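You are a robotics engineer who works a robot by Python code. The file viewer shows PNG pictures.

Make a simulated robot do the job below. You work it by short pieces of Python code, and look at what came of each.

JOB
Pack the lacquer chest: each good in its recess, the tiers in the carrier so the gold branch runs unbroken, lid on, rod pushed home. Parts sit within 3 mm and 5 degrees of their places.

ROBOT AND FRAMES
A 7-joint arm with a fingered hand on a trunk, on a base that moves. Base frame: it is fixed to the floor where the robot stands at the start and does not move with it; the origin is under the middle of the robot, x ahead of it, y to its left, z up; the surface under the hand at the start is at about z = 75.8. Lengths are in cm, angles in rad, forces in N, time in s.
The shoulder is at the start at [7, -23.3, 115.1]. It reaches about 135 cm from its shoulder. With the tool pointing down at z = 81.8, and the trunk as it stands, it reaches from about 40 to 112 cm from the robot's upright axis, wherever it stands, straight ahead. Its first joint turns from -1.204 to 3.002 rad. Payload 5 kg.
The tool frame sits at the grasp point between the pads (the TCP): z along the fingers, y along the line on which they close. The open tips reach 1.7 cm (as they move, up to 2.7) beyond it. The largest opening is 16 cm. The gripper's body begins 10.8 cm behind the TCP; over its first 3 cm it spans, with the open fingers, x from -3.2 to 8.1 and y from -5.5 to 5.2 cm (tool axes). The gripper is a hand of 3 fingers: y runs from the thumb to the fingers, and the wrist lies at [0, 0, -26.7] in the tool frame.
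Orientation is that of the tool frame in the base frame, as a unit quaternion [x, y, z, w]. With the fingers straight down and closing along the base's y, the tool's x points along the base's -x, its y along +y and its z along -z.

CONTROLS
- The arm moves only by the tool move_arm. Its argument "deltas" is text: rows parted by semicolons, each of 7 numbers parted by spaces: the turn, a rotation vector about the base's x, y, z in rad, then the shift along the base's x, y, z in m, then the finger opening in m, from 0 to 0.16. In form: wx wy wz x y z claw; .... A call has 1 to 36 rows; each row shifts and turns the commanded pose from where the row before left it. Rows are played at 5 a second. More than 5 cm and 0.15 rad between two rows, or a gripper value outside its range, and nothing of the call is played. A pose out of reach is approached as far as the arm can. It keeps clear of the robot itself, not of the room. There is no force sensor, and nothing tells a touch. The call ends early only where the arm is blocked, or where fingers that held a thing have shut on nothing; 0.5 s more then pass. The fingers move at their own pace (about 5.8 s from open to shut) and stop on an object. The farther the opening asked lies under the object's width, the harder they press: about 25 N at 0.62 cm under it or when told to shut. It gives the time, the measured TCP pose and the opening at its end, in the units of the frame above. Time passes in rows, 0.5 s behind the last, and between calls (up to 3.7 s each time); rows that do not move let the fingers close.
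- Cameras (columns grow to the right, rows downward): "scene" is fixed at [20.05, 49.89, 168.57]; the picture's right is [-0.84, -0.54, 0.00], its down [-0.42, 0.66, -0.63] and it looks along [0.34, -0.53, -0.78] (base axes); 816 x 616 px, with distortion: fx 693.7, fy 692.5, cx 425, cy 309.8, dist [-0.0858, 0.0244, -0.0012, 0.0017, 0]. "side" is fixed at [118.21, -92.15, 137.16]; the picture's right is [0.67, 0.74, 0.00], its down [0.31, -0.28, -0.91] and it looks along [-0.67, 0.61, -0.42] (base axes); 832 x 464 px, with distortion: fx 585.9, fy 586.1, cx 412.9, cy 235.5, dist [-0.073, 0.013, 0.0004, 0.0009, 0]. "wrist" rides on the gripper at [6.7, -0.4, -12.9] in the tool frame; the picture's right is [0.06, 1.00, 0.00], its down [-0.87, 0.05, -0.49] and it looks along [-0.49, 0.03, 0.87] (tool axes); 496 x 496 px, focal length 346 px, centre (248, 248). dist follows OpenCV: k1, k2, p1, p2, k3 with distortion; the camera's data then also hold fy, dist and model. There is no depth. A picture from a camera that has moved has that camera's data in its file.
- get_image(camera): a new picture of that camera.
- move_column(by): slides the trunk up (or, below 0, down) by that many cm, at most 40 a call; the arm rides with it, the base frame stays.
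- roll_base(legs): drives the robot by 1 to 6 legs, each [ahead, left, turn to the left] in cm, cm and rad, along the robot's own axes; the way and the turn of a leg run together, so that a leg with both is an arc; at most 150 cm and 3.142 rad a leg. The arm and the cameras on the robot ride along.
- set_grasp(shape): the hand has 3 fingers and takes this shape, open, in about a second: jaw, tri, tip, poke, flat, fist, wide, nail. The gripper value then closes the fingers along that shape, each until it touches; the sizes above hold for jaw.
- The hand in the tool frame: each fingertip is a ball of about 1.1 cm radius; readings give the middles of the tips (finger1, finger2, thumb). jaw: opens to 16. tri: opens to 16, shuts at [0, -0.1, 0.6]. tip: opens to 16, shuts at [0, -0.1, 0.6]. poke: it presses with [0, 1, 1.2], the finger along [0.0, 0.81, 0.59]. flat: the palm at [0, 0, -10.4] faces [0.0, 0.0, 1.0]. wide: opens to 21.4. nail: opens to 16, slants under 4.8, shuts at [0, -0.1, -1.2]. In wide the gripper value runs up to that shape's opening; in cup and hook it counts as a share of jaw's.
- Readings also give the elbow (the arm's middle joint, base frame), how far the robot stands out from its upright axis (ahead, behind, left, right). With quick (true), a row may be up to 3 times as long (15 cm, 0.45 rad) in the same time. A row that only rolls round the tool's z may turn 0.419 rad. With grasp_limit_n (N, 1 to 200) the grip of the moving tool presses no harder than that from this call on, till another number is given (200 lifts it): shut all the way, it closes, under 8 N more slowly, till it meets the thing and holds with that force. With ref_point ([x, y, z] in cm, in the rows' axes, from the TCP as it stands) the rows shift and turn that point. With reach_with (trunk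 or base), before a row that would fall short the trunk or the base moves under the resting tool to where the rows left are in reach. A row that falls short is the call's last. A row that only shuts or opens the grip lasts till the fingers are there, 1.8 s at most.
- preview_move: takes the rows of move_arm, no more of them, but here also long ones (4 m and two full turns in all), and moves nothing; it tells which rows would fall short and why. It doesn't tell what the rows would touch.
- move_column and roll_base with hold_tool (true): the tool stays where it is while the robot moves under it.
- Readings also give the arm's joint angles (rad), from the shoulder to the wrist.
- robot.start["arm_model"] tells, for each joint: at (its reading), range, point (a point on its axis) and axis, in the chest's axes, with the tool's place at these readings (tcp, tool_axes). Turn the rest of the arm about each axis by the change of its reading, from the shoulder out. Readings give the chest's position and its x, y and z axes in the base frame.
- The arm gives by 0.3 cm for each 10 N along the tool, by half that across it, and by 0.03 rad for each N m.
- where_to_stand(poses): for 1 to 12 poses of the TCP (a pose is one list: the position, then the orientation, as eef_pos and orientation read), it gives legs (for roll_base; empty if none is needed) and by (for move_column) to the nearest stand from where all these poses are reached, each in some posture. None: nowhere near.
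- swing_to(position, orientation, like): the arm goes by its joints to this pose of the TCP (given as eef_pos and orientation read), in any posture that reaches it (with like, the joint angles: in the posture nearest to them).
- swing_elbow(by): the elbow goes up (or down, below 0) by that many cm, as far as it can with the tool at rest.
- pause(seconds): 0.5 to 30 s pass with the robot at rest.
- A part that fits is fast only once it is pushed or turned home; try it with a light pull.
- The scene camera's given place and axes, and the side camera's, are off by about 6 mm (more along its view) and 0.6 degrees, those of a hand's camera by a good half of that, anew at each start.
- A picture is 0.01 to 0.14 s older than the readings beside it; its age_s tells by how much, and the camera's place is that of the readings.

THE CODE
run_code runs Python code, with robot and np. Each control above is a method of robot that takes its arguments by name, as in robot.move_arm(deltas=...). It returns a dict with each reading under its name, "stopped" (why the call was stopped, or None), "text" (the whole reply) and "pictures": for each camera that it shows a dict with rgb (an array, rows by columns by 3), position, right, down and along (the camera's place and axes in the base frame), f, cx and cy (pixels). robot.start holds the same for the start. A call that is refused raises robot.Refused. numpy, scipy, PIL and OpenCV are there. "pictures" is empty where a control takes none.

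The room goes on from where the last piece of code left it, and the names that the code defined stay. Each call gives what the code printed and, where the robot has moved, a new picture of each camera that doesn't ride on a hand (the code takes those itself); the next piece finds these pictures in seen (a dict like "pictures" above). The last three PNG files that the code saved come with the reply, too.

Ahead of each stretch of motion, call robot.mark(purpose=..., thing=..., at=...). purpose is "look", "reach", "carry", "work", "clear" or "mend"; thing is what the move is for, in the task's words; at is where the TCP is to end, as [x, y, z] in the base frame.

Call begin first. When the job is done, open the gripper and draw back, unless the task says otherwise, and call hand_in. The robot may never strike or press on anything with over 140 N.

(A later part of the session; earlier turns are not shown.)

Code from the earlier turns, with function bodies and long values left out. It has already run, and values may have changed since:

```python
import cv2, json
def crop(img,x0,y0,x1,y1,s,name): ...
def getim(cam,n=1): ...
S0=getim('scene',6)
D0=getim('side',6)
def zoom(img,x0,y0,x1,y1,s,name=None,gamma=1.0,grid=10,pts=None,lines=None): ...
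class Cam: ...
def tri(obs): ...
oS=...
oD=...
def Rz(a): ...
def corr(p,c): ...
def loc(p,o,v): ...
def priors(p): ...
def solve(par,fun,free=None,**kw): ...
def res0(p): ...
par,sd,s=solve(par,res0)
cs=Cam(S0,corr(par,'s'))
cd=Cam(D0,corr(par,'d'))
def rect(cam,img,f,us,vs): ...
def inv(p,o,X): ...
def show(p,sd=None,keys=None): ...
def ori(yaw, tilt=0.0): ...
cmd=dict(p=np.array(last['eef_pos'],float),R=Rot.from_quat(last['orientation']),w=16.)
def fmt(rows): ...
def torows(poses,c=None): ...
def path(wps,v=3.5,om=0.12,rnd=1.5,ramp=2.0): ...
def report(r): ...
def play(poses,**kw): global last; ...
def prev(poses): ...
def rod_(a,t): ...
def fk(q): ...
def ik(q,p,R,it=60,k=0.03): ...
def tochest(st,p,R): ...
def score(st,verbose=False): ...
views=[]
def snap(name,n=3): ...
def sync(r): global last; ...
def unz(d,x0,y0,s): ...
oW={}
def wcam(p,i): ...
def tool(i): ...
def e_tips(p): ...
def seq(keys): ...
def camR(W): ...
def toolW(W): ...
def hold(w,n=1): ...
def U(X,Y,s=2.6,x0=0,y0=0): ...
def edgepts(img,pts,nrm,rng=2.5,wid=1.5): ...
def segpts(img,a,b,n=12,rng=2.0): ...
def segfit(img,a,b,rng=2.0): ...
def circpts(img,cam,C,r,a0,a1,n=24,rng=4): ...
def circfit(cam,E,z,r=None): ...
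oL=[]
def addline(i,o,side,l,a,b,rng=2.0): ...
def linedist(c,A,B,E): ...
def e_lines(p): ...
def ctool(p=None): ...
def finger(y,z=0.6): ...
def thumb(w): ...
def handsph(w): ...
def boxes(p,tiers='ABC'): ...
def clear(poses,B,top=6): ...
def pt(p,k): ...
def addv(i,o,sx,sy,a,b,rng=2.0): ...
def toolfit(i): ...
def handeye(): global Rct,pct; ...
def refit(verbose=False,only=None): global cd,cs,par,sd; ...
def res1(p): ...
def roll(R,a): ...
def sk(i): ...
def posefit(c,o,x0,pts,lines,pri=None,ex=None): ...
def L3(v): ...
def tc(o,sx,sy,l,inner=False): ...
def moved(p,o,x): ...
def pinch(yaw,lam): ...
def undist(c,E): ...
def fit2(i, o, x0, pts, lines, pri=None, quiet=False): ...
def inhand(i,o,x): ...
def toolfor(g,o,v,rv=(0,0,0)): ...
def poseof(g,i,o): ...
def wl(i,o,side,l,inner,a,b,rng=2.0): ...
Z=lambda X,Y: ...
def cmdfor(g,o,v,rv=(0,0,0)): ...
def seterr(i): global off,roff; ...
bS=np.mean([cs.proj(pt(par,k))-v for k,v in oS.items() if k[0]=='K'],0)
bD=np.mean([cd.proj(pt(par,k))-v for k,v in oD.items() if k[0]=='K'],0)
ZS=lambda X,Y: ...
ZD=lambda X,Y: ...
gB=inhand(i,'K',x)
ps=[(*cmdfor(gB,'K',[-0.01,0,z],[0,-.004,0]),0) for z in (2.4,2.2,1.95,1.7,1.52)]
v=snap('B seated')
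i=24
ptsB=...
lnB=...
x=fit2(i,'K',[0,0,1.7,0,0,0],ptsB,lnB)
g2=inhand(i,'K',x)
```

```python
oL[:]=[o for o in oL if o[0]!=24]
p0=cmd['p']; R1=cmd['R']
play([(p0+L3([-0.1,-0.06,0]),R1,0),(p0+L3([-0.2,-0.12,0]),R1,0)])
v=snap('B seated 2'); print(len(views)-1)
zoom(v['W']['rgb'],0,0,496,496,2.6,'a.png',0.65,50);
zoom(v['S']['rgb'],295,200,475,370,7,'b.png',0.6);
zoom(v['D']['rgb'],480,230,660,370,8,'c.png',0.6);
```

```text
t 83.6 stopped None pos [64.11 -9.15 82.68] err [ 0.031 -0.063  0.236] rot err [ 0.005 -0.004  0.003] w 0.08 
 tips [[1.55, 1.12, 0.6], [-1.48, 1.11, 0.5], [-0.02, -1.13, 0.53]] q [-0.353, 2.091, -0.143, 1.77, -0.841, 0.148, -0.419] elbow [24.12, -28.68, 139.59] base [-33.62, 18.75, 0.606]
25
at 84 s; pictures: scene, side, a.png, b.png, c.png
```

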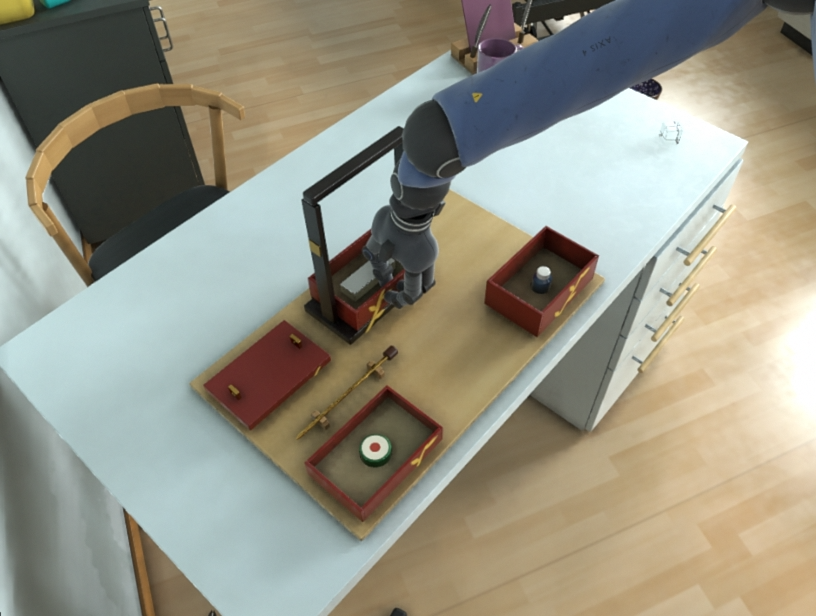

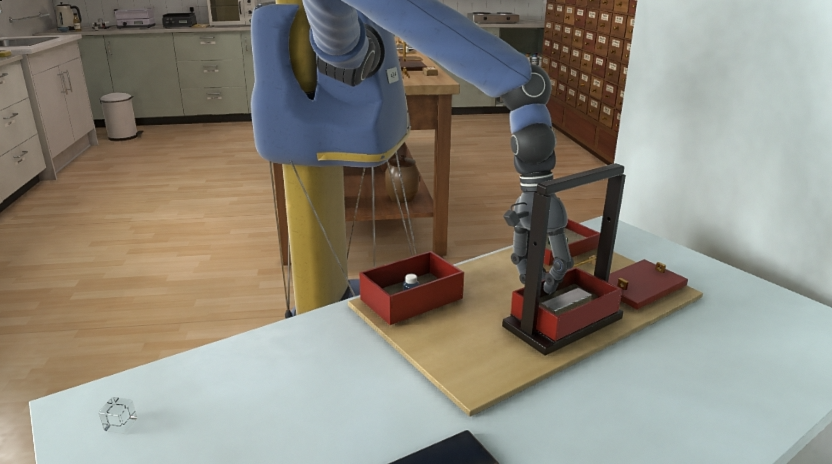

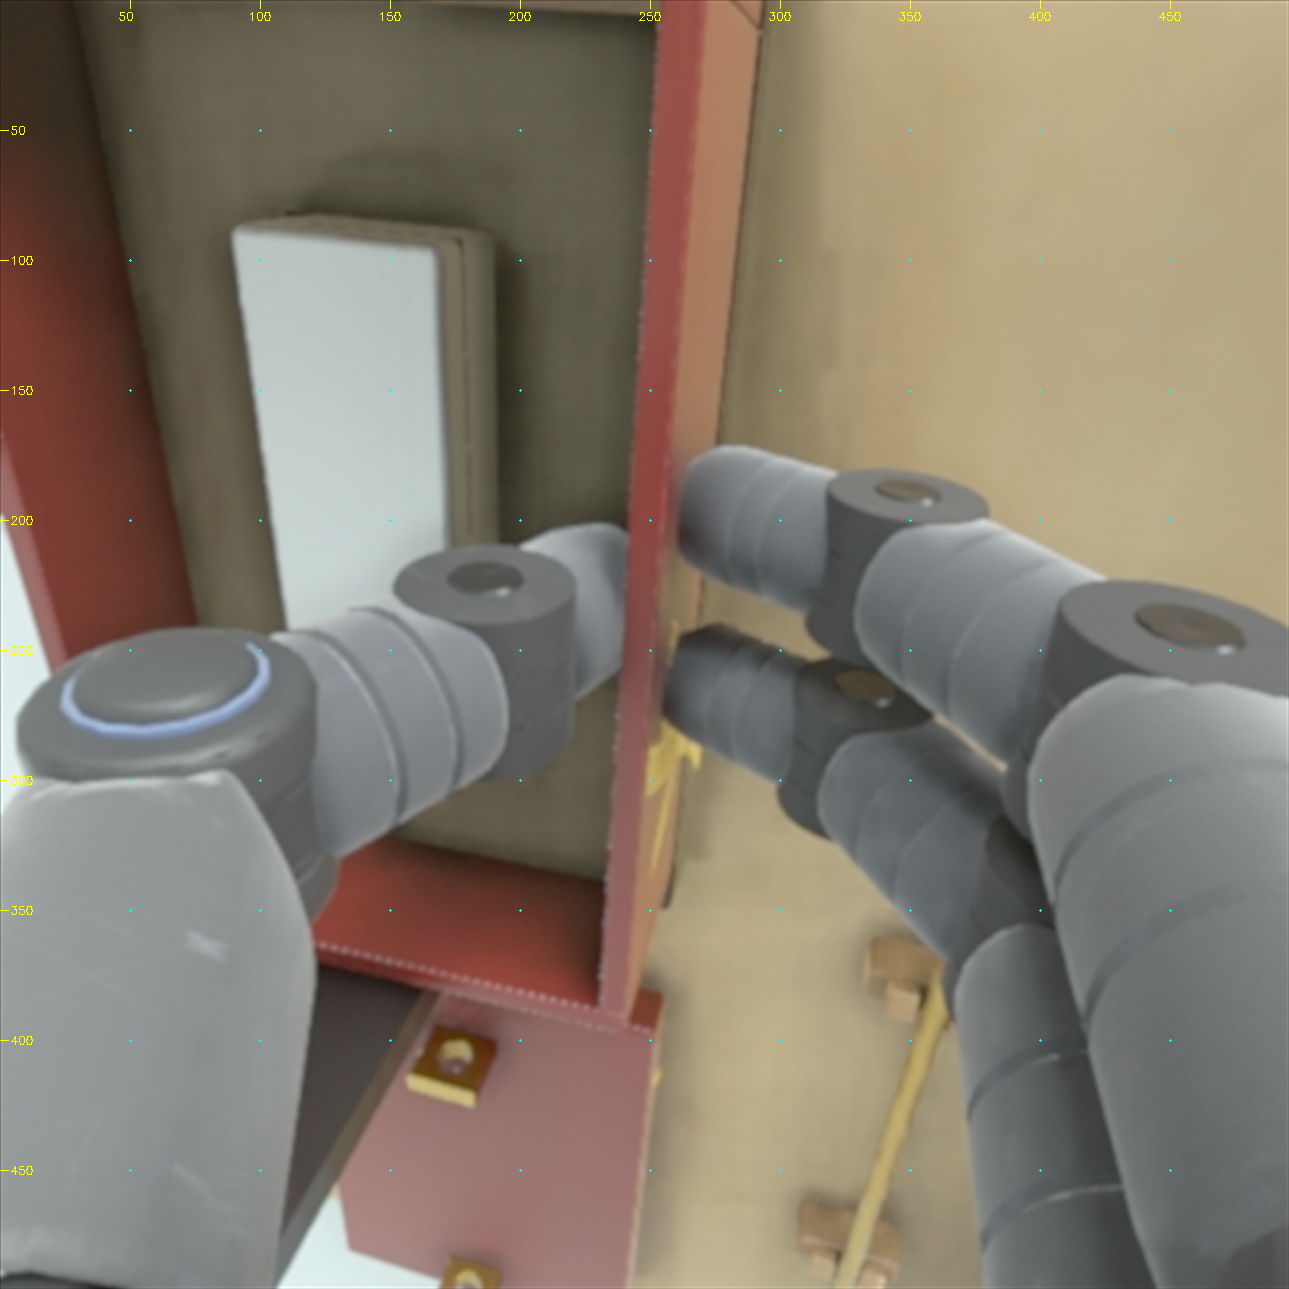

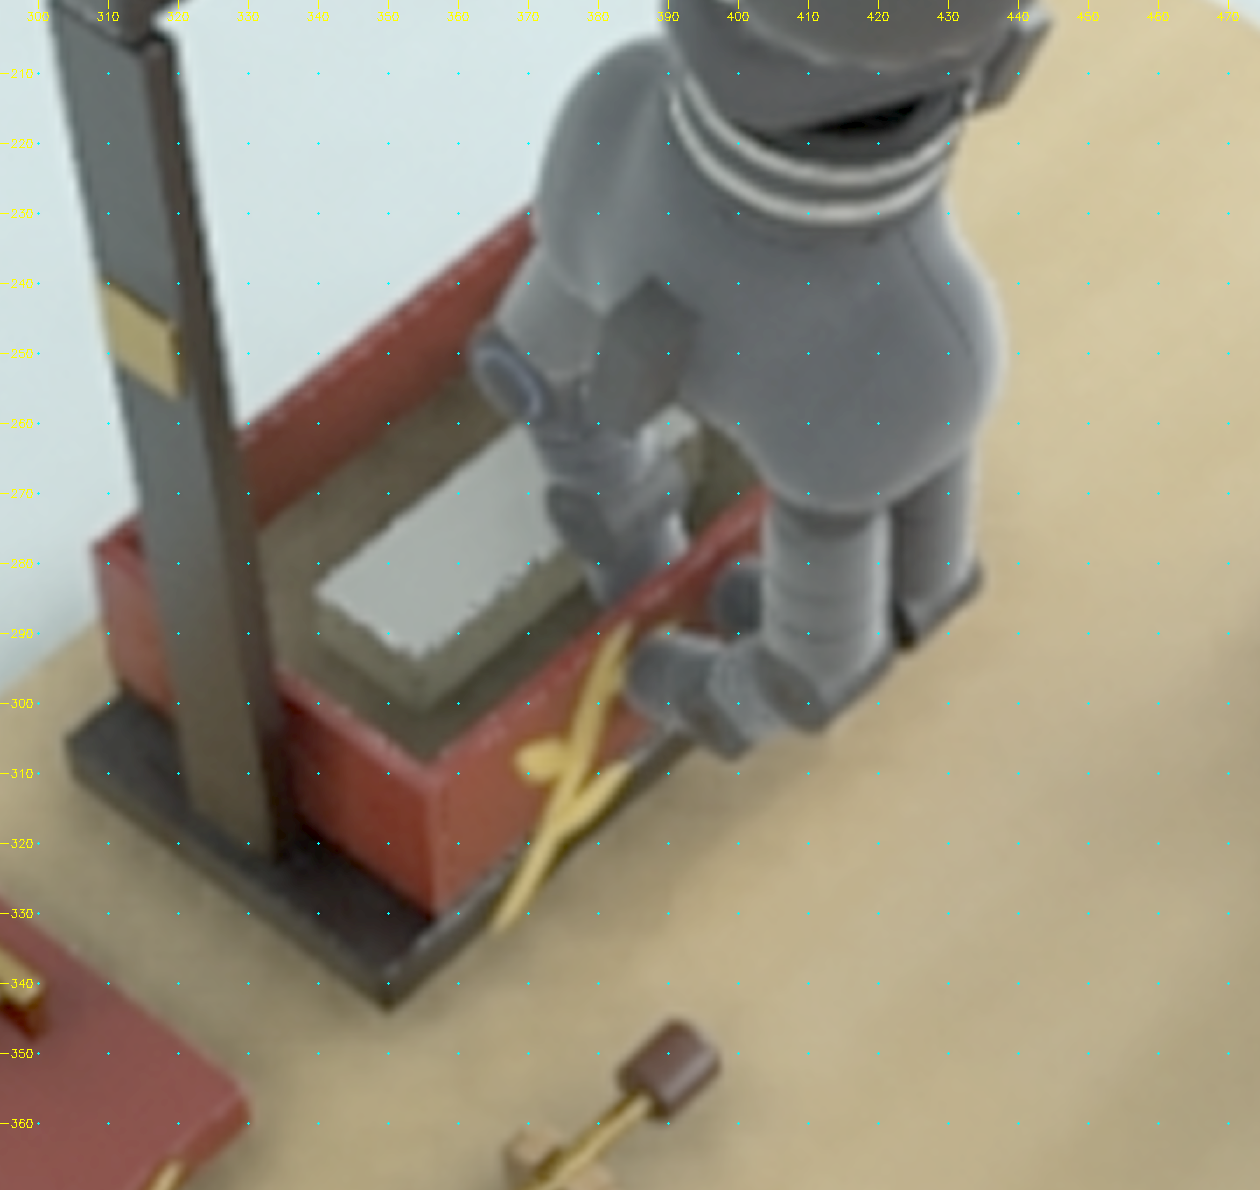

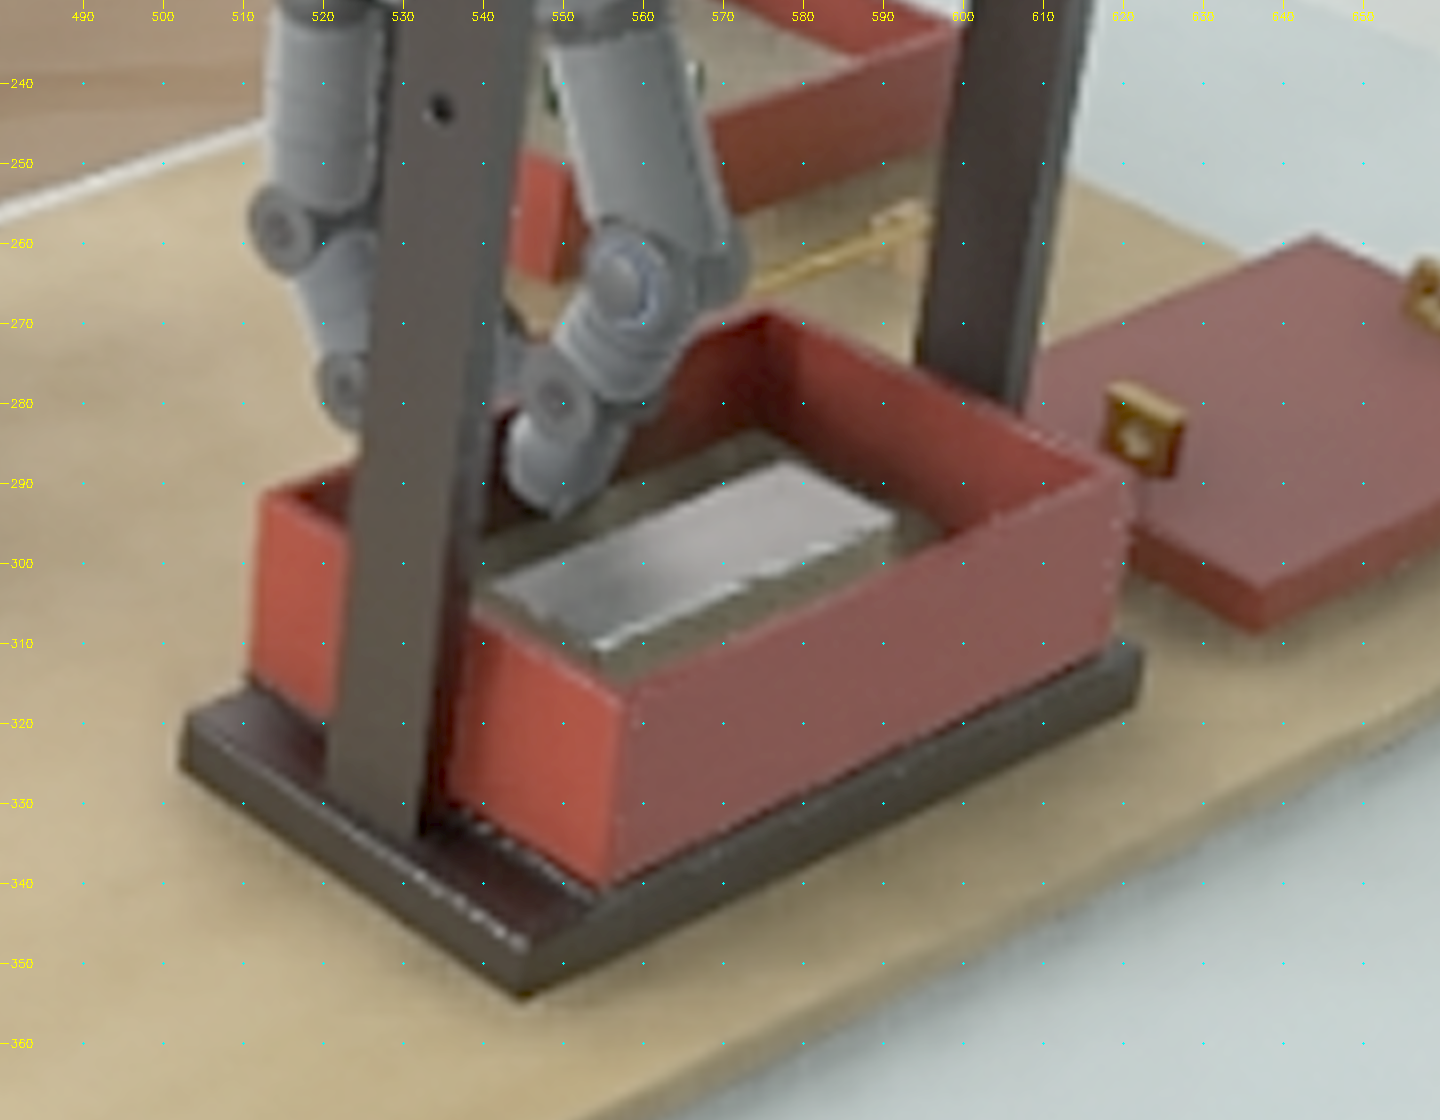

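```python
robot.mark(purpose='clear',thing='bottom tier (with the bar)',at=list(map(float,cmd['p'])))
play(hold(2.2))
v=snap('B released',5); print(len(views)-1)
def shift(a,b,box):
    x0,y0,x1,y1=box; g=lambda m:cv2.cvtColor(m,cv2.COLOR_RGB2GRAY).astype(np.float32)
    M=np.array([[1,0,x0],[0,1,y0]],np.float32)
    cc,M=cv2.findTransformECC(g(a)[y0:y1,x0:x1].copy(),g(b),M,cv2.MOTION_TRANSLATION,(3,100,1e-6),None,1); return np.round(M[:,2]-[x0,y0],2),round(cc,3)
def kcheck(v): print('carrier shift px',shift(S0['rgb'],v['S']['rgb'],(296,180,335,215)),shift(D0['rgb'],v['D']['rgb'],(617,160,632,200)),shift(D0['rgb'],v['D']['rgb'],(525,345,565,360)),shift(S0['rgb'],v['S']['rgb'],(298,302,318,322)))
kcheck(v)
zoom(v['W']['rgb'],0,0,496,496,2.6,'a.png',0.65,50);
zoom(v['S']['rgb'],295,200,475,370,7,'b.png',0.6);
zoom(v['D']['rgb'],480,230,660,370,8,'c.png',0.6);
```

```text
t 84.8 stopped None pos [64.08 -9.08 82.61] err [0.001 0.007 0.166] rot err [0.003 0.002 0.   ] w 2.32 
 tips [[1.45, 2.16, 0.71], [-1.46, 2.05, 0.52], [0.02, -2.4, 0.48]] q [-0.365, 2.094, -0.138, 1.765, -0.845, 0.157, -0.419] elbow [24.42, -28.77, 139.83] base [-33.62, 18.75, 0.606]
26
carrier shift px (array([0.1 , 0.03]), 0.999) (array([-0.11, -0.15]), 0.998) (array([0.12, 0.02]), 0.988) (array([ 0.22, -0.23]), 0.994)
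at 85 s; pictures: scene, side, a.png, b.png, c.png
```

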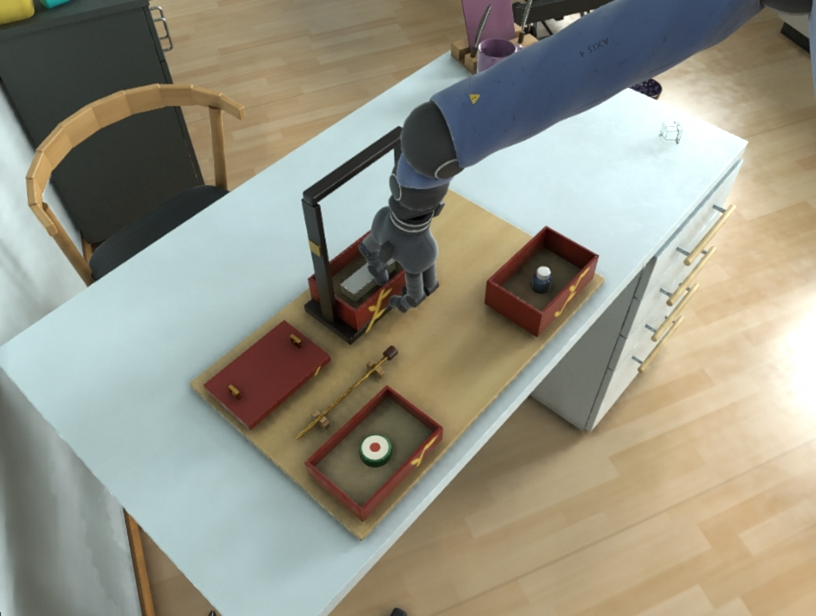

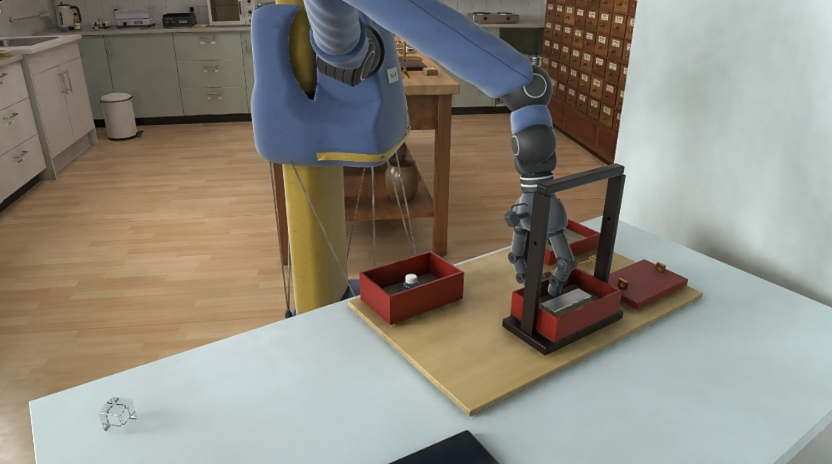

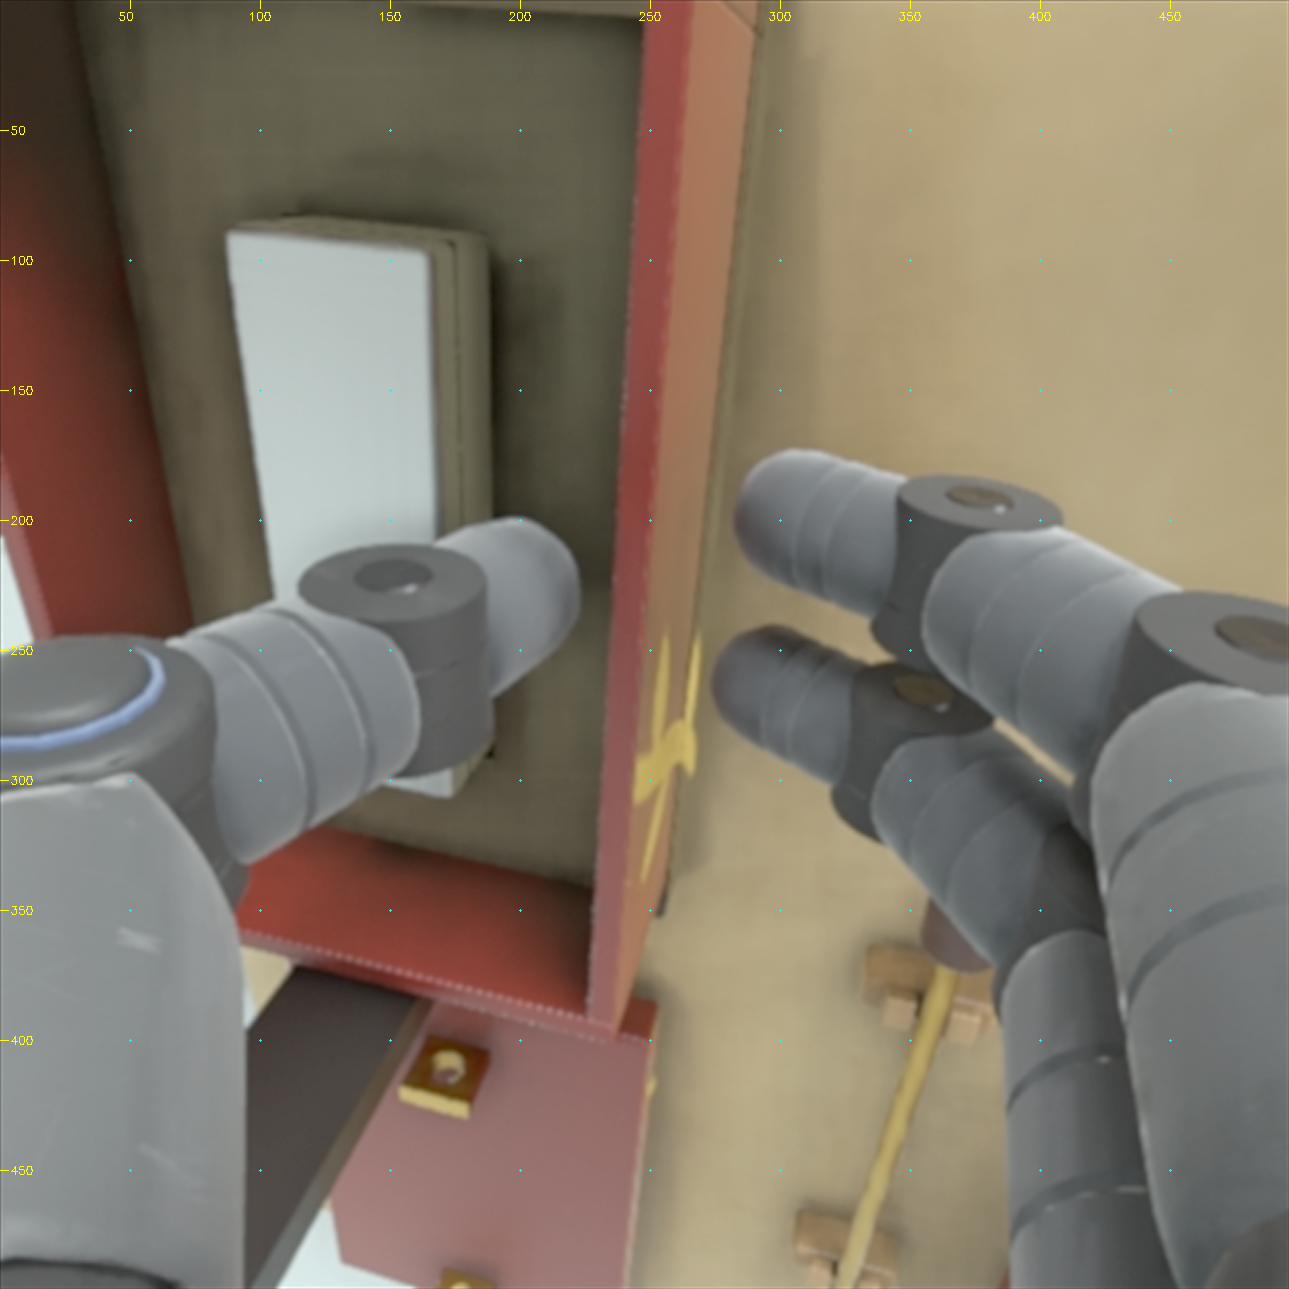

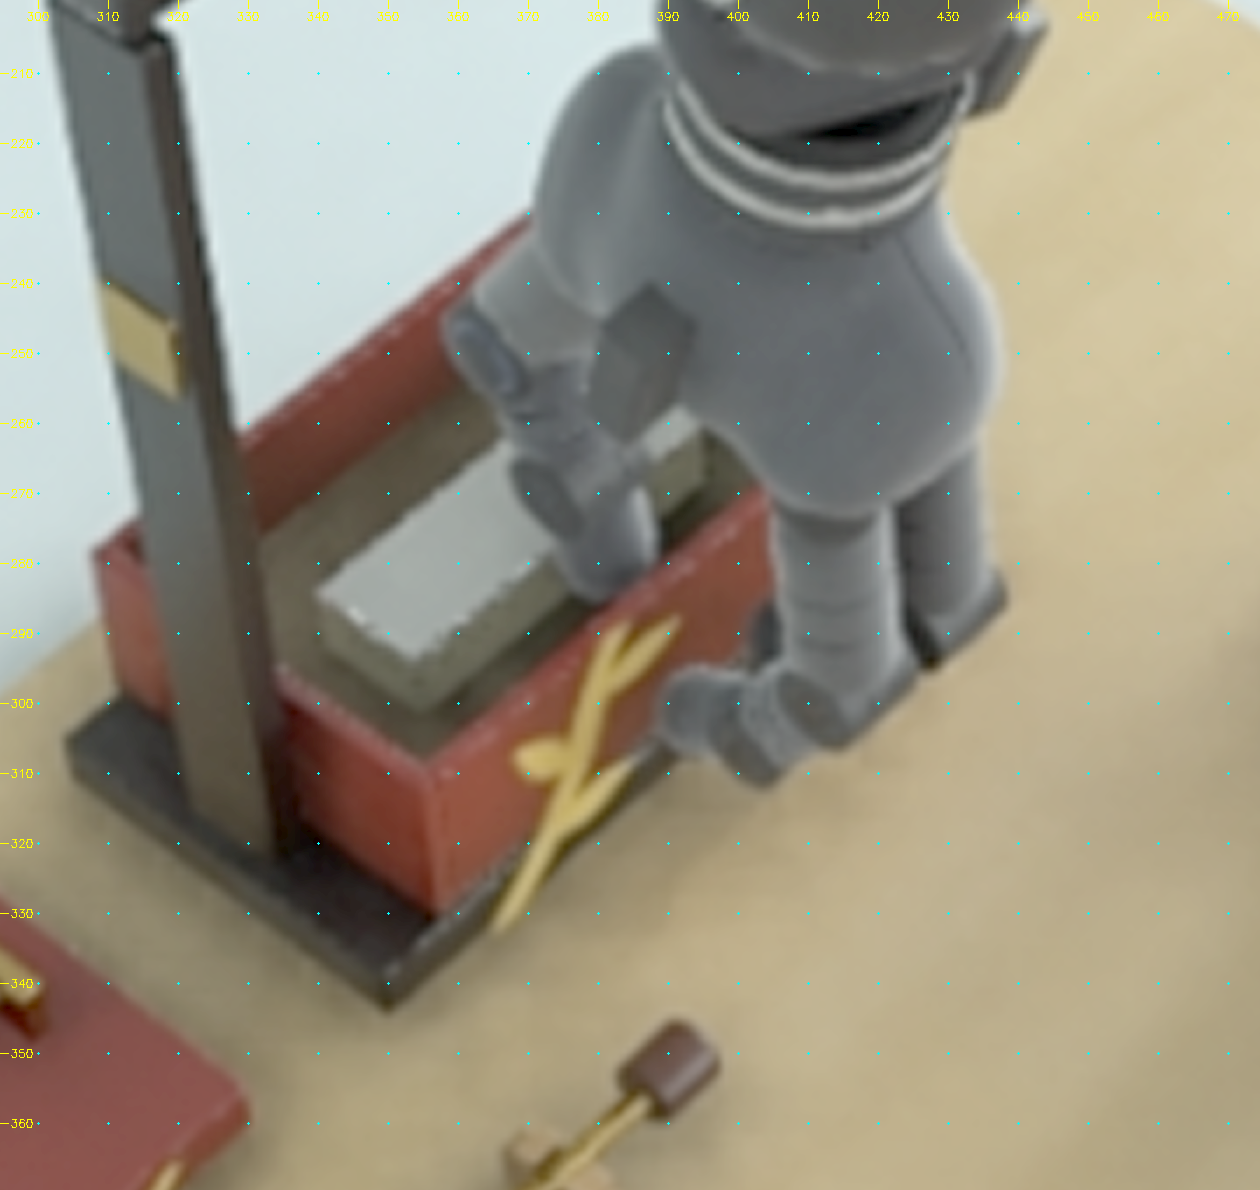

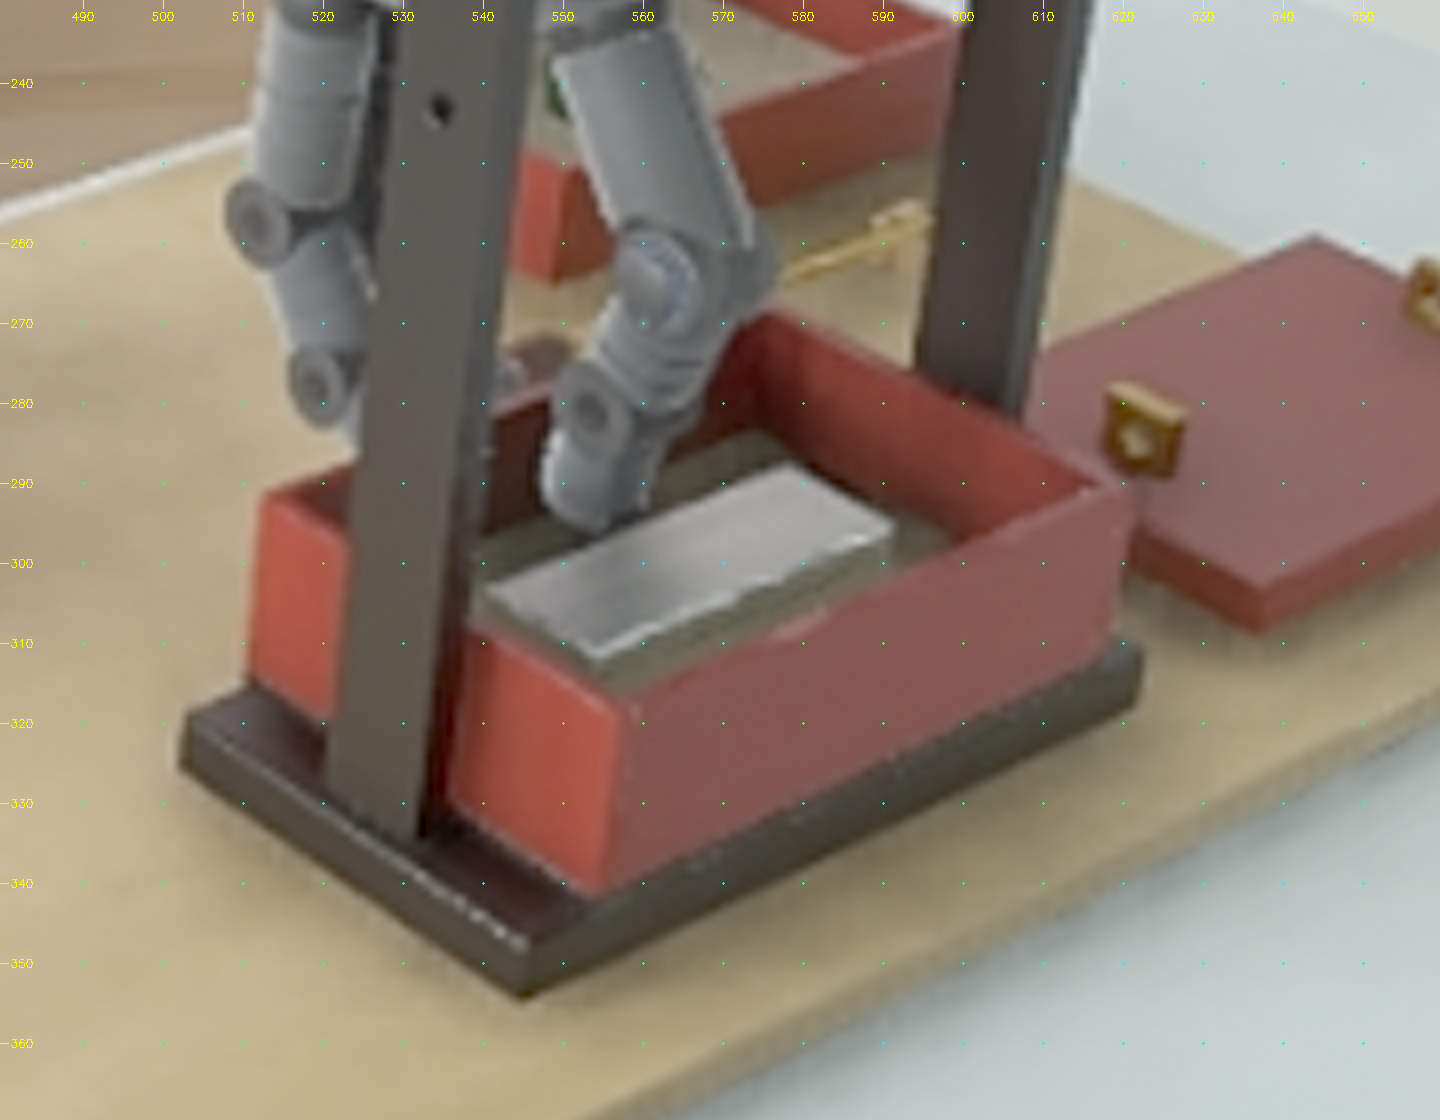

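```python
i=26
oW[i]=unz({('L',-1,-1,'b'):(658,1003),('L',-1,-1,'t'):(651,1041),('L',1,1,'t'):(341,1261),('K',-1,1,'t'):(663,918)},0,0,2.6)
addv(i,'Po',-1,1,(320,1212),(275,1280),3); addv(i,'Pi',1,1,(290,972),(252,1022),3)
ptsB=[('w',tc('B',-1,1,'t'),U(610,1043)),('s',tc('B',1,1,'t'),ZS(90,553)),('s',tc('B',1,1,'b'),ZS(110,676)),('s',tc('B',-1,1,'b'),ZS(438,917)),
('d',tc('B',-1,-1,'t'),ZD(260,494)),('d',tc('B',-1,-1,'b'),ZD(247,674)),('d',tc('B',1,1,'t'),ZD(1131,484)),('d',tc('B',1,1,'b'),ZD(1112,650)),('d',tc('B',1,-1,'t'),ZD(621,708)),('d',tc('B',1,-1,'b'),ZD(601,899))]
lnB=[wl(i,'B','-x','t',True,(644,30),(616,510)),wl(i,'B','-x','t',True,(605,690),(587,1000)),wl(i,'B','+x','b',True,(80,40),(193,610)),wl(i,'B','+x','t',False,(3,540),(32,635)),wl(i,'B','+y','b',True,(340,832),(585,887)),wl(i,'B','+y','t',False,(310,969),(410,992),1.5)]
xBs=fit2(i,'K',[0,0,1.7,0,0,0],ptsB,lnB)
off=np.array([-0.03,-0.05,0.2]); RpA=pinch(par['Aa'],0.21)
pg=loc(par,'A',[-5.18,0,6.37-1.55])-RpA.apply([0,0.06,0.57])-off
p0=cmd['p']
ps=path([(p0+[0,0,3.6],cmd['R'],2.2,1.4),(p0+L3([-6,-3,5]),RpA,2.2),(pg+[2,1.5,5.3],RpA,2.2),(pg+[0,0,3.3],RpA,2.2,2),(pg,RpA,2.2,1.1)],v=3.2)
Bx=boxes(par,'AC'); Bx['bottle']=(loc(par,'A',[0,0,3]),0,np.array([1.5,1.5,2.5]))
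def stackboxes(top):
    B={}
    for s in(-1,1): B[f'Sx{s}']=(loc(par,'K',[s*5.18,0,top/2]),par['Ka'],np.array([.25,8.42,top/2])); B[f'Sy{s}']=(loc(par,'K',[0,s*8.17,top/2]),par['Ka'],np.array([5.43,.25,top/2]))
    return B
clear(ps,{**Bx,**stackboxes(6.55)})
```

```text
pose [ 0.06   0.061  1.72  -0.002 -0.011  0.001] sd [0.021 0.027 0.03  0.003 0.003 0.002] 
res [ 0.8 -0.5 -0.4 -0.4  0.7 -0.7 -0.6 -0.8  1.2  0.5  0.8 -1.8  1.8 -0.6 -1.   0.5  0.6  0.5 -0.  -2.3 -0.2  0.1 -0.5  0.6  1.5  0.  -0.4 -0.5  0.7 -0.5  0.2
 -0.7  1.2  0.3 -1.4  1.   0.   0.4 -1.  -0.2  0.1 -0.1 -0.1 -0.3 -0.  -1.1  0.2 -0.6 -0.2  0.4]
19 rows [('bottle', (0.02, 18, [0.0, -2.6, -0.1])), ('Ax-1', (0.68, 14, [-1.5, 2.1, 0.6])), ('Sx-1', (0.76, 0, [0.0, -2.3, 0.5])), ('Ay1', (2.0, 8, [1.5, 2.1, 0.6])), ('Kbase', (2.44, 0, [-1.5, 2.1, 0.6])), ('Ax1', (2.59, 8, [1.5, 2.1, 0.6]))]
at 85 s; pictures: none, as the robot has not moved
```

```python
ps=path([(p0+[0,0,3.6],cmd['R'],2.2,1.4),(p0+L3([-6,-3,5]),RpA,2.2),(pg+[2,1.5,5.3],RpA,1.8),(pg+[0,0,3.6],RpA,1.8,2),(pg,RpA,1.8,1.1)],v=3.2)
robot.mark(purpose='reach',thing='middle tier (with the bottle)',at=list(map(float,pg)))
play(ps)
v=snap('A astride'); print(inv(par,'A',toolW(v['W'])[0]),len(views)-1)
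zoom(v['W']['rgb'],0,0,496,496,2.6,'a.png',0.65,50);
zoom(v['S']['rgb'],295,200,475,370,7,'b.png',0.6);
zoom(v['D']['rgb'],480,230,660,370,8,'c.png',0.6); kcheck(v)
```

```text
t 88.8 stopped None pos [ 39.54 -25.02  82.63] err [-0.1   -0.159  0.388] rot err [ 0.004 -0.    -0.004] w 1.81 
 tips [[1.58, 2.01, 0.64], [-1.5, 2.0, 0.54], [-0.02, -2.06, 0.49]] q [0.377, 2.246, -1.011, 2.19, -0.682, 0.049, -0.55] elbow [3.28, -39.5, 146.3] base [-33.62, 18.75, 0.605]
[-5.319 -0.125  5.489] 27
carrier shift px (array([0.1 , 0.03]), 0.998) (array([-0.11, -0.14]), 0.999) (array([ 0.1, -0. ]), 0.988) (array([ 0.23, -0.2 ]), 0.994)
at 89 s; pictures: scene, side, a.png, b.png, c.png
```

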